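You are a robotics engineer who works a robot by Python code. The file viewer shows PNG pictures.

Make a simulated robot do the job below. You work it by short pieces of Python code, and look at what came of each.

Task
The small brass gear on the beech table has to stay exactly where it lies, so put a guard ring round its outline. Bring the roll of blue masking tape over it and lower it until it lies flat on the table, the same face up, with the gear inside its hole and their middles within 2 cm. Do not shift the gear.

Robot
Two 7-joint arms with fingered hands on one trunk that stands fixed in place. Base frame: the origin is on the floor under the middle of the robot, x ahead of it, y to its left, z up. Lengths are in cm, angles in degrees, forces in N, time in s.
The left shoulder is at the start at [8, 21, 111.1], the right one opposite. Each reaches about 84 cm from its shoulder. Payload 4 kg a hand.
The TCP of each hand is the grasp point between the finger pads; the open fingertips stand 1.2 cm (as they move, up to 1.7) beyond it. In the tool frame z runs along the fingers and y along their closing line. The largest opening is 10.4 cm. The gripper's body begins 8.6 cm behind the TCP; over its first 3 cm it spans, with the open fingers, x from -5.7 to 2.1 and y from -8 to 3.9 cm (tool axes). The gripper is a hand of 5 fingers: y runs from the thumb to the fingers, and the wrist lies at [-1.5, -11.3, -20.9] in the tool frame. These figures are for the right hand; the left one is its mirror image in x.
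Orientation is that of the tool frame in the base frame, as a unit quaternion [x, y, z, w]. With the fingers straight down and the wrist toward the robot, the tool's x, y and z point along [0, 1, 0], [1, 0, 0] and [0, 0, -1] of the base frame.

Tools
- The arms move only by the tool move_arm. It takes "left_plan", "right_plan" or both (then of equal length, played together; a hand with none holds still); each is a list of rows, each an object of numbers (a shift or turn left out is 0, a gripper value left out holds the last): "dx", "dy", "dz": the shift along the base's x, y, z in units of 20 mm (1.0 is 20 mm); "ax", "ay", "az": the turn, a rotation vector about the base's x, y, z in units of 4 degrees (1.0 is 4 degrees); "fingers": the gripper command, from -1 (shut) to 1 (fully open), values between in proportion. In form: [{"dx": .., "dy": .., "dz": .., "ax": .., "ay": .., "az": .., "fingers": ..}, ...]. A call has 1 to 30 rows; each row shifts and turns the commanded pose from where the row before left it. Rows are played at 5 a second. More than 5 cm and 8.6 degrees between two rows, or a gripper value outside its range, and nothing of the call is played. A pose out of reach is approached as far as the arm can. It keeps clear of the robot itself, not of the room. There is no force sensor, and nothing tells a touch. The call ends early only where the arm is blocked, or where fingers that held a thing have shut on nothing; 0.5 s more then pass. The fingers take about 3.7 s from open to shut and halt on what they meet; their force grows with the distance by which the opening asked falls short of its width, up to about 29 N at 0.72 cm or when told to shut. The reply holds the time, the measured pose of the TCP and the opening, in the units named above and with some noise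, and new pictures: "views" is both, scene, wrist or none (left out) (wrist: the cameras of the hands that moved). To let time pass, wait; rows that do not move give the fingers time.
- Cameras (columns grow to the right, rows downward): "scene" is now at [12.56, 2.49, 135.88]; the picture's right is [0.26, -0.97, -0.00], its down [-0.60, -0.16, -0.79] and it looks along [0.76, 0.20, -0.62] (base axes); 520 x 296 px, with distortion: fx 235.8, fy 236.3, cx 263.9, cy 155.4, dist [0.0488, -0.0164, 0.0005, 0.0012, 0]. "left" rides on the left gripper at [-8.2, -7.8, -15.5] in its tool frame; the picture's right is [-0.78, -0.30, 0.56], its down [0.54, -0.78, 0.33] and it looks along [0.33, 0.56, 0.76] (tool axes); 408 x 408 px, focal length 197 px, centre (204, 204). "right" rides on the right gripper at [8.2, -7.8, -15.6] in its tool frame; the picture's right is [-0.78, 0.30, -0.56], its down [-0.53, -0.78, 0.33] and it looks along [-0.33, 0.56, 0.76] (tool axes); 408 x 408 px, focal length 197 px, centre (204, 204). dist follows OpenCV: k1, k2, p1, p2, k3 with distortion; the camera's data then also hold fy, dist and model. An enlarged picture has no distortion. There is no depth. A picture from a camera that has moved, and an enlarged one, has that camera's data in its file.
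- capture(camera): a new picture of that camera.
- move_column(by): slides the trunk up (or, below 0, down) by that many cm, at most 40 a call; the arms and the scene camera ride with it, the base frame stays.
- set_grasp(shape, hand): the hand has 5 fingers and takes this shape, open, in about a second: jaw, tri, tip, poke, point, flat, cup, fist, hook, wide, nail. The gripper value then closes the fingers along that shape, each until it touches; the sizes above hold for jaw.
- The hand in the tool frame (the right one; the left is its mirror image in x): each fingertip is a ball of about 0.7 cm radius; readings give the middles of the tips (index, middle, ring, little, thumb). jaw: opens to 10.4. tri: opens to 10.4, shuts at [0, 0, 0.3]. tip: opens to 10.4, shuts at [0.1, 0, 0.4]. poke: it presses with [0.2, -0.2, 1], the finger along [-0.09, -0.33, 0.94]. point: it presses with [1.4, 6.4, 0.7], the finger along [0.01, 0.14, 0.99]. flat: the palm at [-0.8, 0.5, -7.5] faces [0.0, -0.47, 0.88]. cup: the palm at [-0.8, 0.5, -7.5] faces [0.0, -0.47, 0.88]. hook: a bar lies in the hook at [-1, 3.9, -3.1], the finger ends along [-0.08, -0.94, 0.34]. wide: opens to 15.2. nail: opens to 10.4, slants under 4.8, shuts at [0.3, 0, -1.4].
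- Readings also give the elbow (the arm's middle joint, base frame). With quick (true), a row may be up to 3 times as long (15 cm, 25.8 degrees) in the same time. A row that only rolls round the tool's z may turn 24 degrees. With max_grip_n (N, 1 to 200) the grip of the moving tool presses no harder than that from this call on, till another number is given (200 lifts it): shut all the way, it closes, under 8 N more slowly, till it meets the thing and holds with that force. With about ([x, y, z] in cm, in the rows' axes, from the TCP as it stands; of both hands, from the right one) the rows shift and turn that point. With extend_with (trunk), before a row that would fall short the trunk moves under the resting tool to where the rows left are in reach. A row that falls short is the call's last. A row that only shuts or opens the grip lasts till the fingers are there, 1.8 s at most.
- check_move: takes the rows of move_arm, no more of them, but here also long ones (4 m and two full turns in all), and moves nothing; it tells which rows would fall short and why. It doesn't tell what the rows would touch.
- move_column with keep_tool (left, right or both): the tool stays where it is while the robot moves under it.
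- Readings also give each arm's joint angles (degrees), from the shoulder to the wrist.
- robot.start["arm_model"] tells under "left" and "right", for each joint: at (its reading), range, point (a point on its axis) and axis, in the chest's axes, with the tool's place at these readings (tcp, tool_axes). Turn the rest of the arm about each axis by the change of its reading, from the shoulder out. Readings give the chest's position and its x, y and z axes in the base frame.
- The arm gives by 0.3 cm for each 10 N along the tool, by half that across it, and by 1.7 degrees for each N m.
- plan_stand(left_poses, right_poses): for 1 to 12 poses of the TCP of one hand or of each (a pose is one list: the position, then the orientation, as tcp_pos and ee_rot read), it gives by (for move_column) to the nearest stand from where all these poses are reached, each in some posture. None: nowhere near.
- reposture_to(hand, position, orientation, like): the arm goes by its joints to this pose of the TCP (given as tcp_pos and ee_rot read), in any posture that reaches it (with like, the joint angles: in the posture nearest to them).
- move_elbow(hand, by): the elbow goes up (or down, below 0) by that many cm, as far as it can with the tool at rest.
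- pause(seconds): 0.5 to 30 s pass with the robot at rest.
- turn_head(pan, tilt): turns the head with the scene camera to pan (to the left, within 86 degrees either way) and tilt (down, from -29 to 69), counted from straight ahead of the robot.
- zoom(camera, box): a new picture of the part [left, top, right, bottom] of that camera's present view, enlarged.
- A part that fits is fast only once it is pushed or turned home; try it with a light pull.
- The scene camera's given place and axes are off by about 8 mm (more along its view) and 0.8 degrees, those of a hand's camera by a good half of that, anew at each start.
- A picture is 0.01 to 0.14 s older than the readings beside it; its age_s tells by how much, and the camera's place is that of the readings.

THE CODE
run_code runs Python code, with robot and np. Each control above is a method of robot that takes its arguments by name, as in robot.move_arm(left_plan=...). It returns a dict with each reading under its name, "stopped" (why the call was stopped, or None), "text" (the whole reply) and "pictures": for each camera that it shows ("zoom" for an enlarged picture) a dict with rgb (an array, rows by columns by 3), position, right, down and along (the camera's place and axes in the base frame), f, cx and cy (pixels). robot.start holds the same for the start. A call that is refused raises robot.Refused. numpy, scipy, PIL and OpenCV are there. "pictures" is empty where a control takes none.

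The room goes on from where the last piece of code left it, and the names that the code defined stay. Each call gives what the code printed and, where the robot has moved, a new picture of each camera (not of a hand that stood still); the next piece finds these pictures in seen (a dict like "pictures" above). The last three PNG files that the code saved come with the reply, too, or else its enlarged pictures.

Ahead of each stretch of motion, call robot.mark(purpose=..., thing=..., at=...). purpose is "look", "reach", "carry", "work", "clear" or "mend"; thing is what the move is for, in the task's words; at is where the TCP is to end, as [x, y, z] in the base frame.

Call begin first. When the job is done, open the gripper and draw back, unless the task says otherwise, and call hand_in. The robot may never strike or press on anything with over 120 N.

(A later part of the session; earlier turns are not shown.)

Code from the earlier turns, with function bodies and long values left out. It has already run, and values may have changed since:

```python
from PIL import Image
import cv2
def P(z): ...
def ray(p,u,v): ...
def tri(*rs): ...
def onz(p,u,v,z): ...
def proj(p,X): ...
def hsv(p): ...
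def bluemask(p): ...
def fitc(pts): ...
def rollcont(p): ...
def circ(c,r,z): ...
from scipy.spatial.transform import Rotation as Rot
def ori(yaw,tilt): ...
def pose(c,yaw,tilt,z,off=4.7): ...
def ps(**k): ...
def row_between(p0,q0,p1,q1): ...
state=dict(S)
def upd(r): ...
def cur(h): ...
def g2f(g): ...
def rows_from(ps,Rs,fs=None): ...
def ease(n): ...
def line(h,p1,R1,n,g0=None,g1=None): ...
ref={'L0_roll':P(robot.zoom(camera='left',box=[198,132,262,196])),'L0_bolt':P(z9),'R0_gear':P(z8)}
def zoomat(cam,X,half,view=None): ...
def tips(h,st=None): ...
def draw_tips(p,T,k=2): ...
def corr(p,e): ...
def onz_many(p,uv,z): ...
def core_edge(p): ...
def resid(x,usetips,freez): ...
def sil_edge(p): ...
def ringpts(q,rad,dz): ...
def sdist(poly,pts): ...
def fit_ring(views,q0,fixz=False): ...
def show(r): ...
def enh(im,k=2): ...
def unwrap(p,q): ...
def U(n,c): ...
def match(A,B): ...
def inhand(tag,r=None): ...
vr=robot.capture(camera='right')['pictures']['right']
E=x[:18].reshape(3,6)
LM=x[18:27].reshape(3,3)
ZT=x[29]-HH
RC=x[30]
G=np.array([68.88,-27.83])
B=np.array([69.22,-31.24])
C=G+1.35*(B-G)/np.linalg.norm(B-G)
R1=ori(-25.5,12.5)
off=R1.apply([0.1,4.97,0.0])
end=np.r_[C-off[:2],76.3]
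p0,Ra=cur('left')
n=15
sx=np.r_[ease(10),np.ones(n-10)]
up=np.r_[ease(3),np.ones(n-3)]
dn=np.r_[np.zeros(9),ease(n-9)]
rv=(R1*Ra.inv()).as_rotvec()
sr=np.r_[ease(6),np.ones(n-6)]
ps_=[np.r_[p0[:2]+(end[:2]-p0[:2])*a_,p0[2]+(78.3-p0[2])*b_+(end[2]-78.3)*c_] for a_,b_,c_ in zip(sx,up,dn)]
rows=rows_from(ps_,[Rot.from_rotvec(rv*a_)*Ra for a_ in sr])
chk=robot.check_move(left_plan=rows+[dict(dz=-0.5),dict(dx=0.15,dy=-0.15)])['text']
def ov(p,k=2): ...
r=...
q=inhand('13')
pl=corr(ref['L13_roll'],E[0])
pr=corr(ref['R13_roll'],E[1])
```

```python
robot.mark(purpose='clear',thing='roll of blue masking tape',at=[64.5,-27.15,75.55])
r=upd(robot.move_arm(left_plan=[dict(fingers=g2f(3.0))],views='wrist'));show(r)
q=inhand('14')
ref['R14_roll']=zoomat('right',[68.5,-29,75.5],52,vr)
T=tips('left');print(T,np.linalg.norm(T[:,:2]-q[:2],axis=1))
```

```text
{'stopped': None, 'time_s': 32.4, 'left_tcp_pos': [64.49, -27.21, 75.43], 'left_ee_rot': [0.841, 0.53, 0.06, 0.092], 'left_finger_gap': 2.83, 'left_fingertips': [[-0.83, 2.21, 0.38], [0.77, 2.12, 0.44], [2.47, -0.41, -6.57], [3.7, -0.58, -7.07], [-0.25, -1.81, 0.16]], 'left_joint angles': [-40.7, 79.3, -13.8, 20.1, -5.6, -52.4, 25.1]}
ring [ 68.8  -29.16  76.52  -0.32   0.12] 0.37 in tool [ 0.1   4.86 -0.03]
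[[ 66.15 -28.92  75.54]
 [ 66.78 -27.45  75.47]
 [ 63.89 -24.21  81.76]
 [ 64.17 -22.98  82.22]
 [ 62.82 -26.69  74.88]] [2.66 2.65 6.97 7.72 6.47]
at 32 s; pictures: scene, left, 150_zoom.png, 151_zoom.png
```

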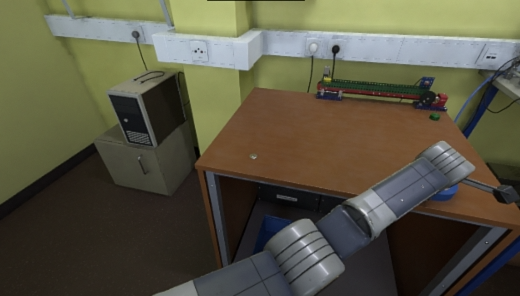

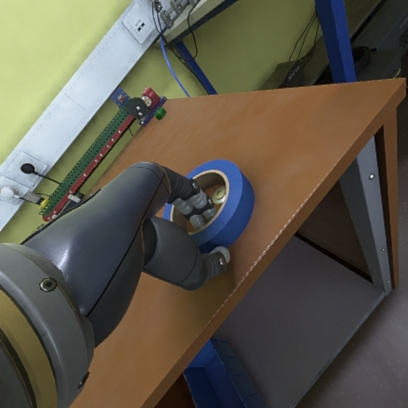

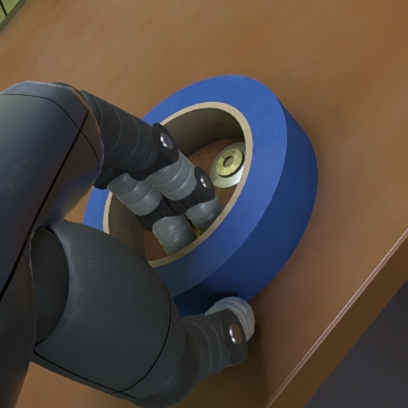

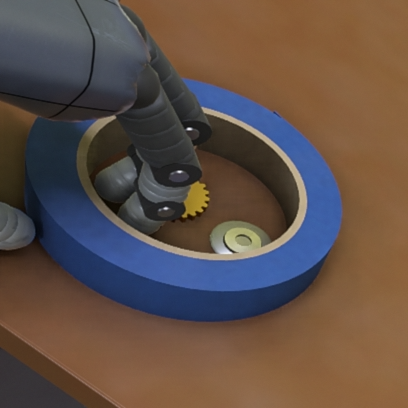

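```python
p0,Ra=cur('left');end=np.array([62,0,87.]);n=18
sx=np.r_[np.zeros(6),ease(n-6)];sz=np.r_[ease(12),np.ones(n-12)]
rv=(ori(-18,12.5)*Ra.inv()).as_rotvec()
ps_=[np.r_[p0[:2]+(end[:2]-p0[:2])*a_,p0[2]+(end[2]-p0[2])*b_] for a_,b_ in zip(sx,sz)]
fs=[g2f(3.0)]*8+list(np.linspace(g2f(3.6),1,n+1-8))
rows=rows_from(ps_,[Rot.from_rotvec(rv*a_)*Ra for a_ in sx],fs)
chk=robot.check_move(left_plan=rows)['text'];print(chk)
if chk.startswith('every row'):
    robot.mark(purpose='clear',thing='roll of blue masking tape',at=[62,0,87])
    r=upd(robot.move_arm(left_plan=rows,views='both'));show(r)
    ref['R15_roll']=zoomat('right',[68.5,-29,75.5],52,vr)
    ref['S15_roll']=zoomat('scene',[68.8,-29,75.5],22,r['pictures']['scene'])
    ref['R15_gear']=zoomat('right',[69,-29,74],30,vr)
    pr=corr(ref['R15_roll'],E[1]);psn=corr(ref['S15_roll'],E[2])
    print('R',fit_ring([pr],q),'S',fit_ring([psn],q),'both',fit_ring([pr,psn],q))
    Image.fromarray(np.hstack([ref['R2_gear']['rgb'],ref['R15_gear']['rgb']])).resize((1632,816)).save('a.png')
    Image.fromarray(ref['R15_roll']['rgb']).resize((816,816)).save('b.png')
    Image.fromarray(ref['S15_roll']['rgb']).resize((1040,590)).save('c.png')
```

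```text
every row is in reach
left fingertips at the last pose, as now bent (base frame): [[63.8, -1.4, 87.1], [64.2, 0.2, 87.1], [61.0, 3.0, 93.4], [61.1, 4.2, 93.8], [60.2, 0.4, 86.4]]
{'stopped': None, 'time_s': 36.8, 'left_tcp_pos': [61.76, 0.13, 87.06], 'left_ee_rot': [0.804, 0.585, 0.063, 0.086], 'left_finger_gap': 10.05, 'left_fingertips': [[-0.88, 5.77, 0.35], [0.88, 5.92, 0.35], [2.47, -0.81, -5.5], [3.59, -0.78, -6.19], [0.04, -5.96, 0.16]], 'left_joint angles': [-16.9, 63.9, -5.2, 81.0, 2.2, -95.3, 4.6]}
R (array([ 68.87, -29.01,  76.76,   0.36,   0.25]), np.float64(0.33214420277938217)) S (array([ 68.97, -28.98,  76.53,   0.02,  -0.04]), np.float64(0.38242710860339457)) both (array([ 68.94, -28.94,  76.59,   0.36,  -0.15]), np.float64(0.6655883791411554))
at 37 s; pictures: scene, left, a.png, b.png, c.png
```

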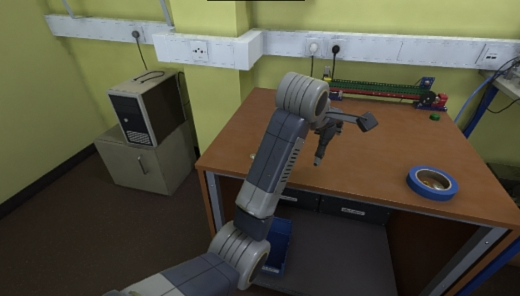

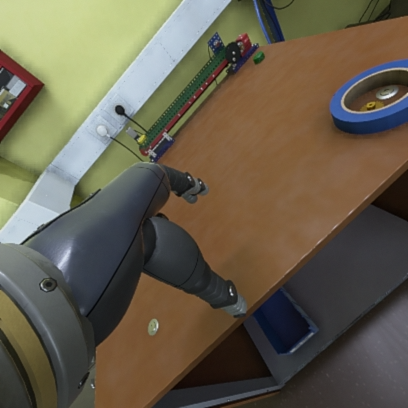

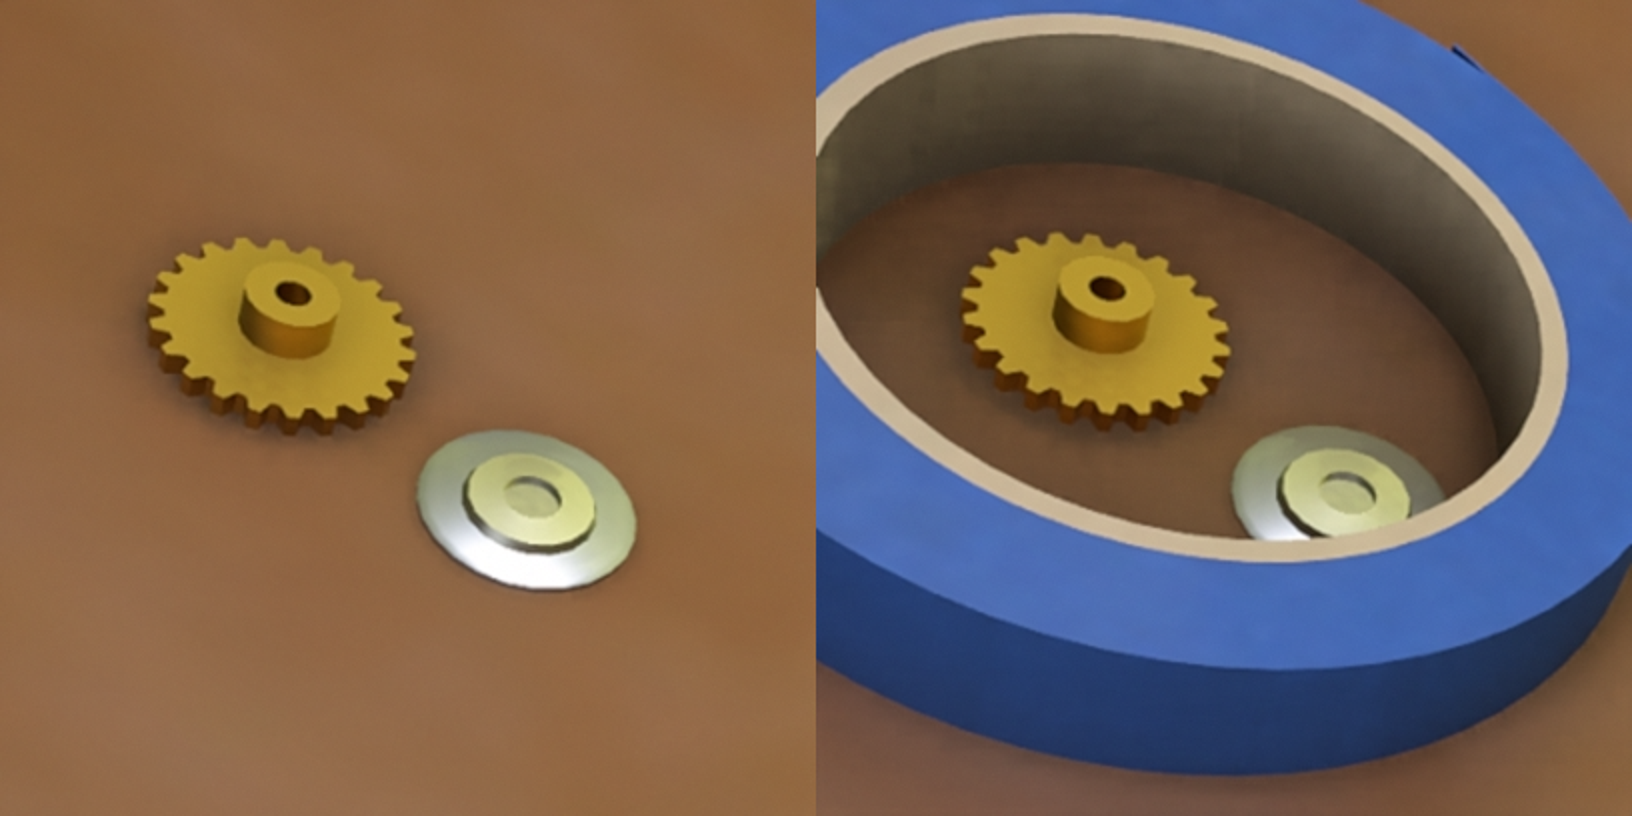

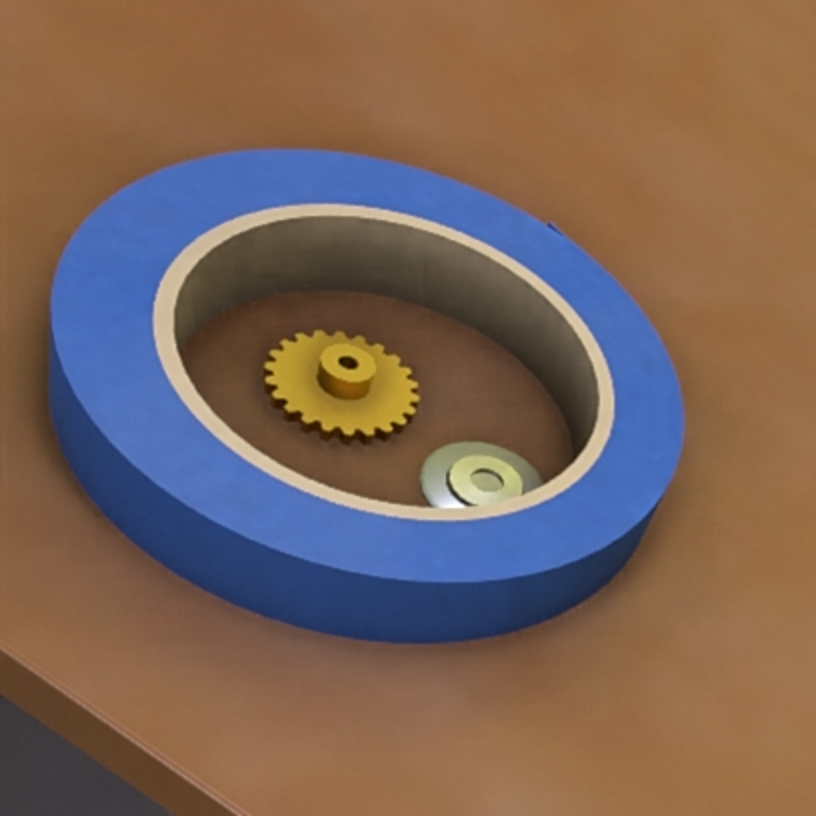

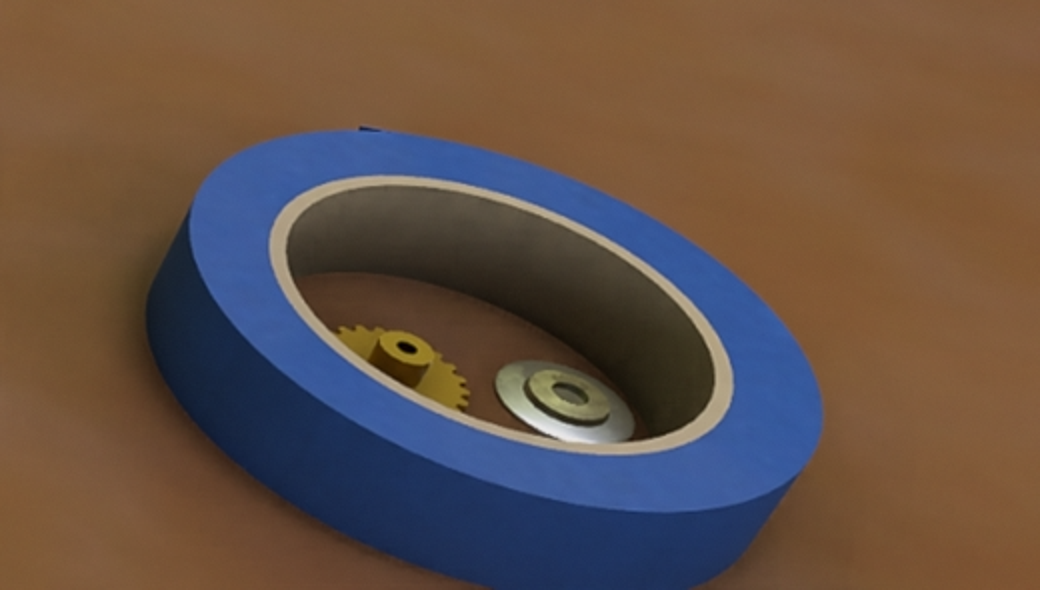

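Request:
hand_in()

```text
Handed in.
```

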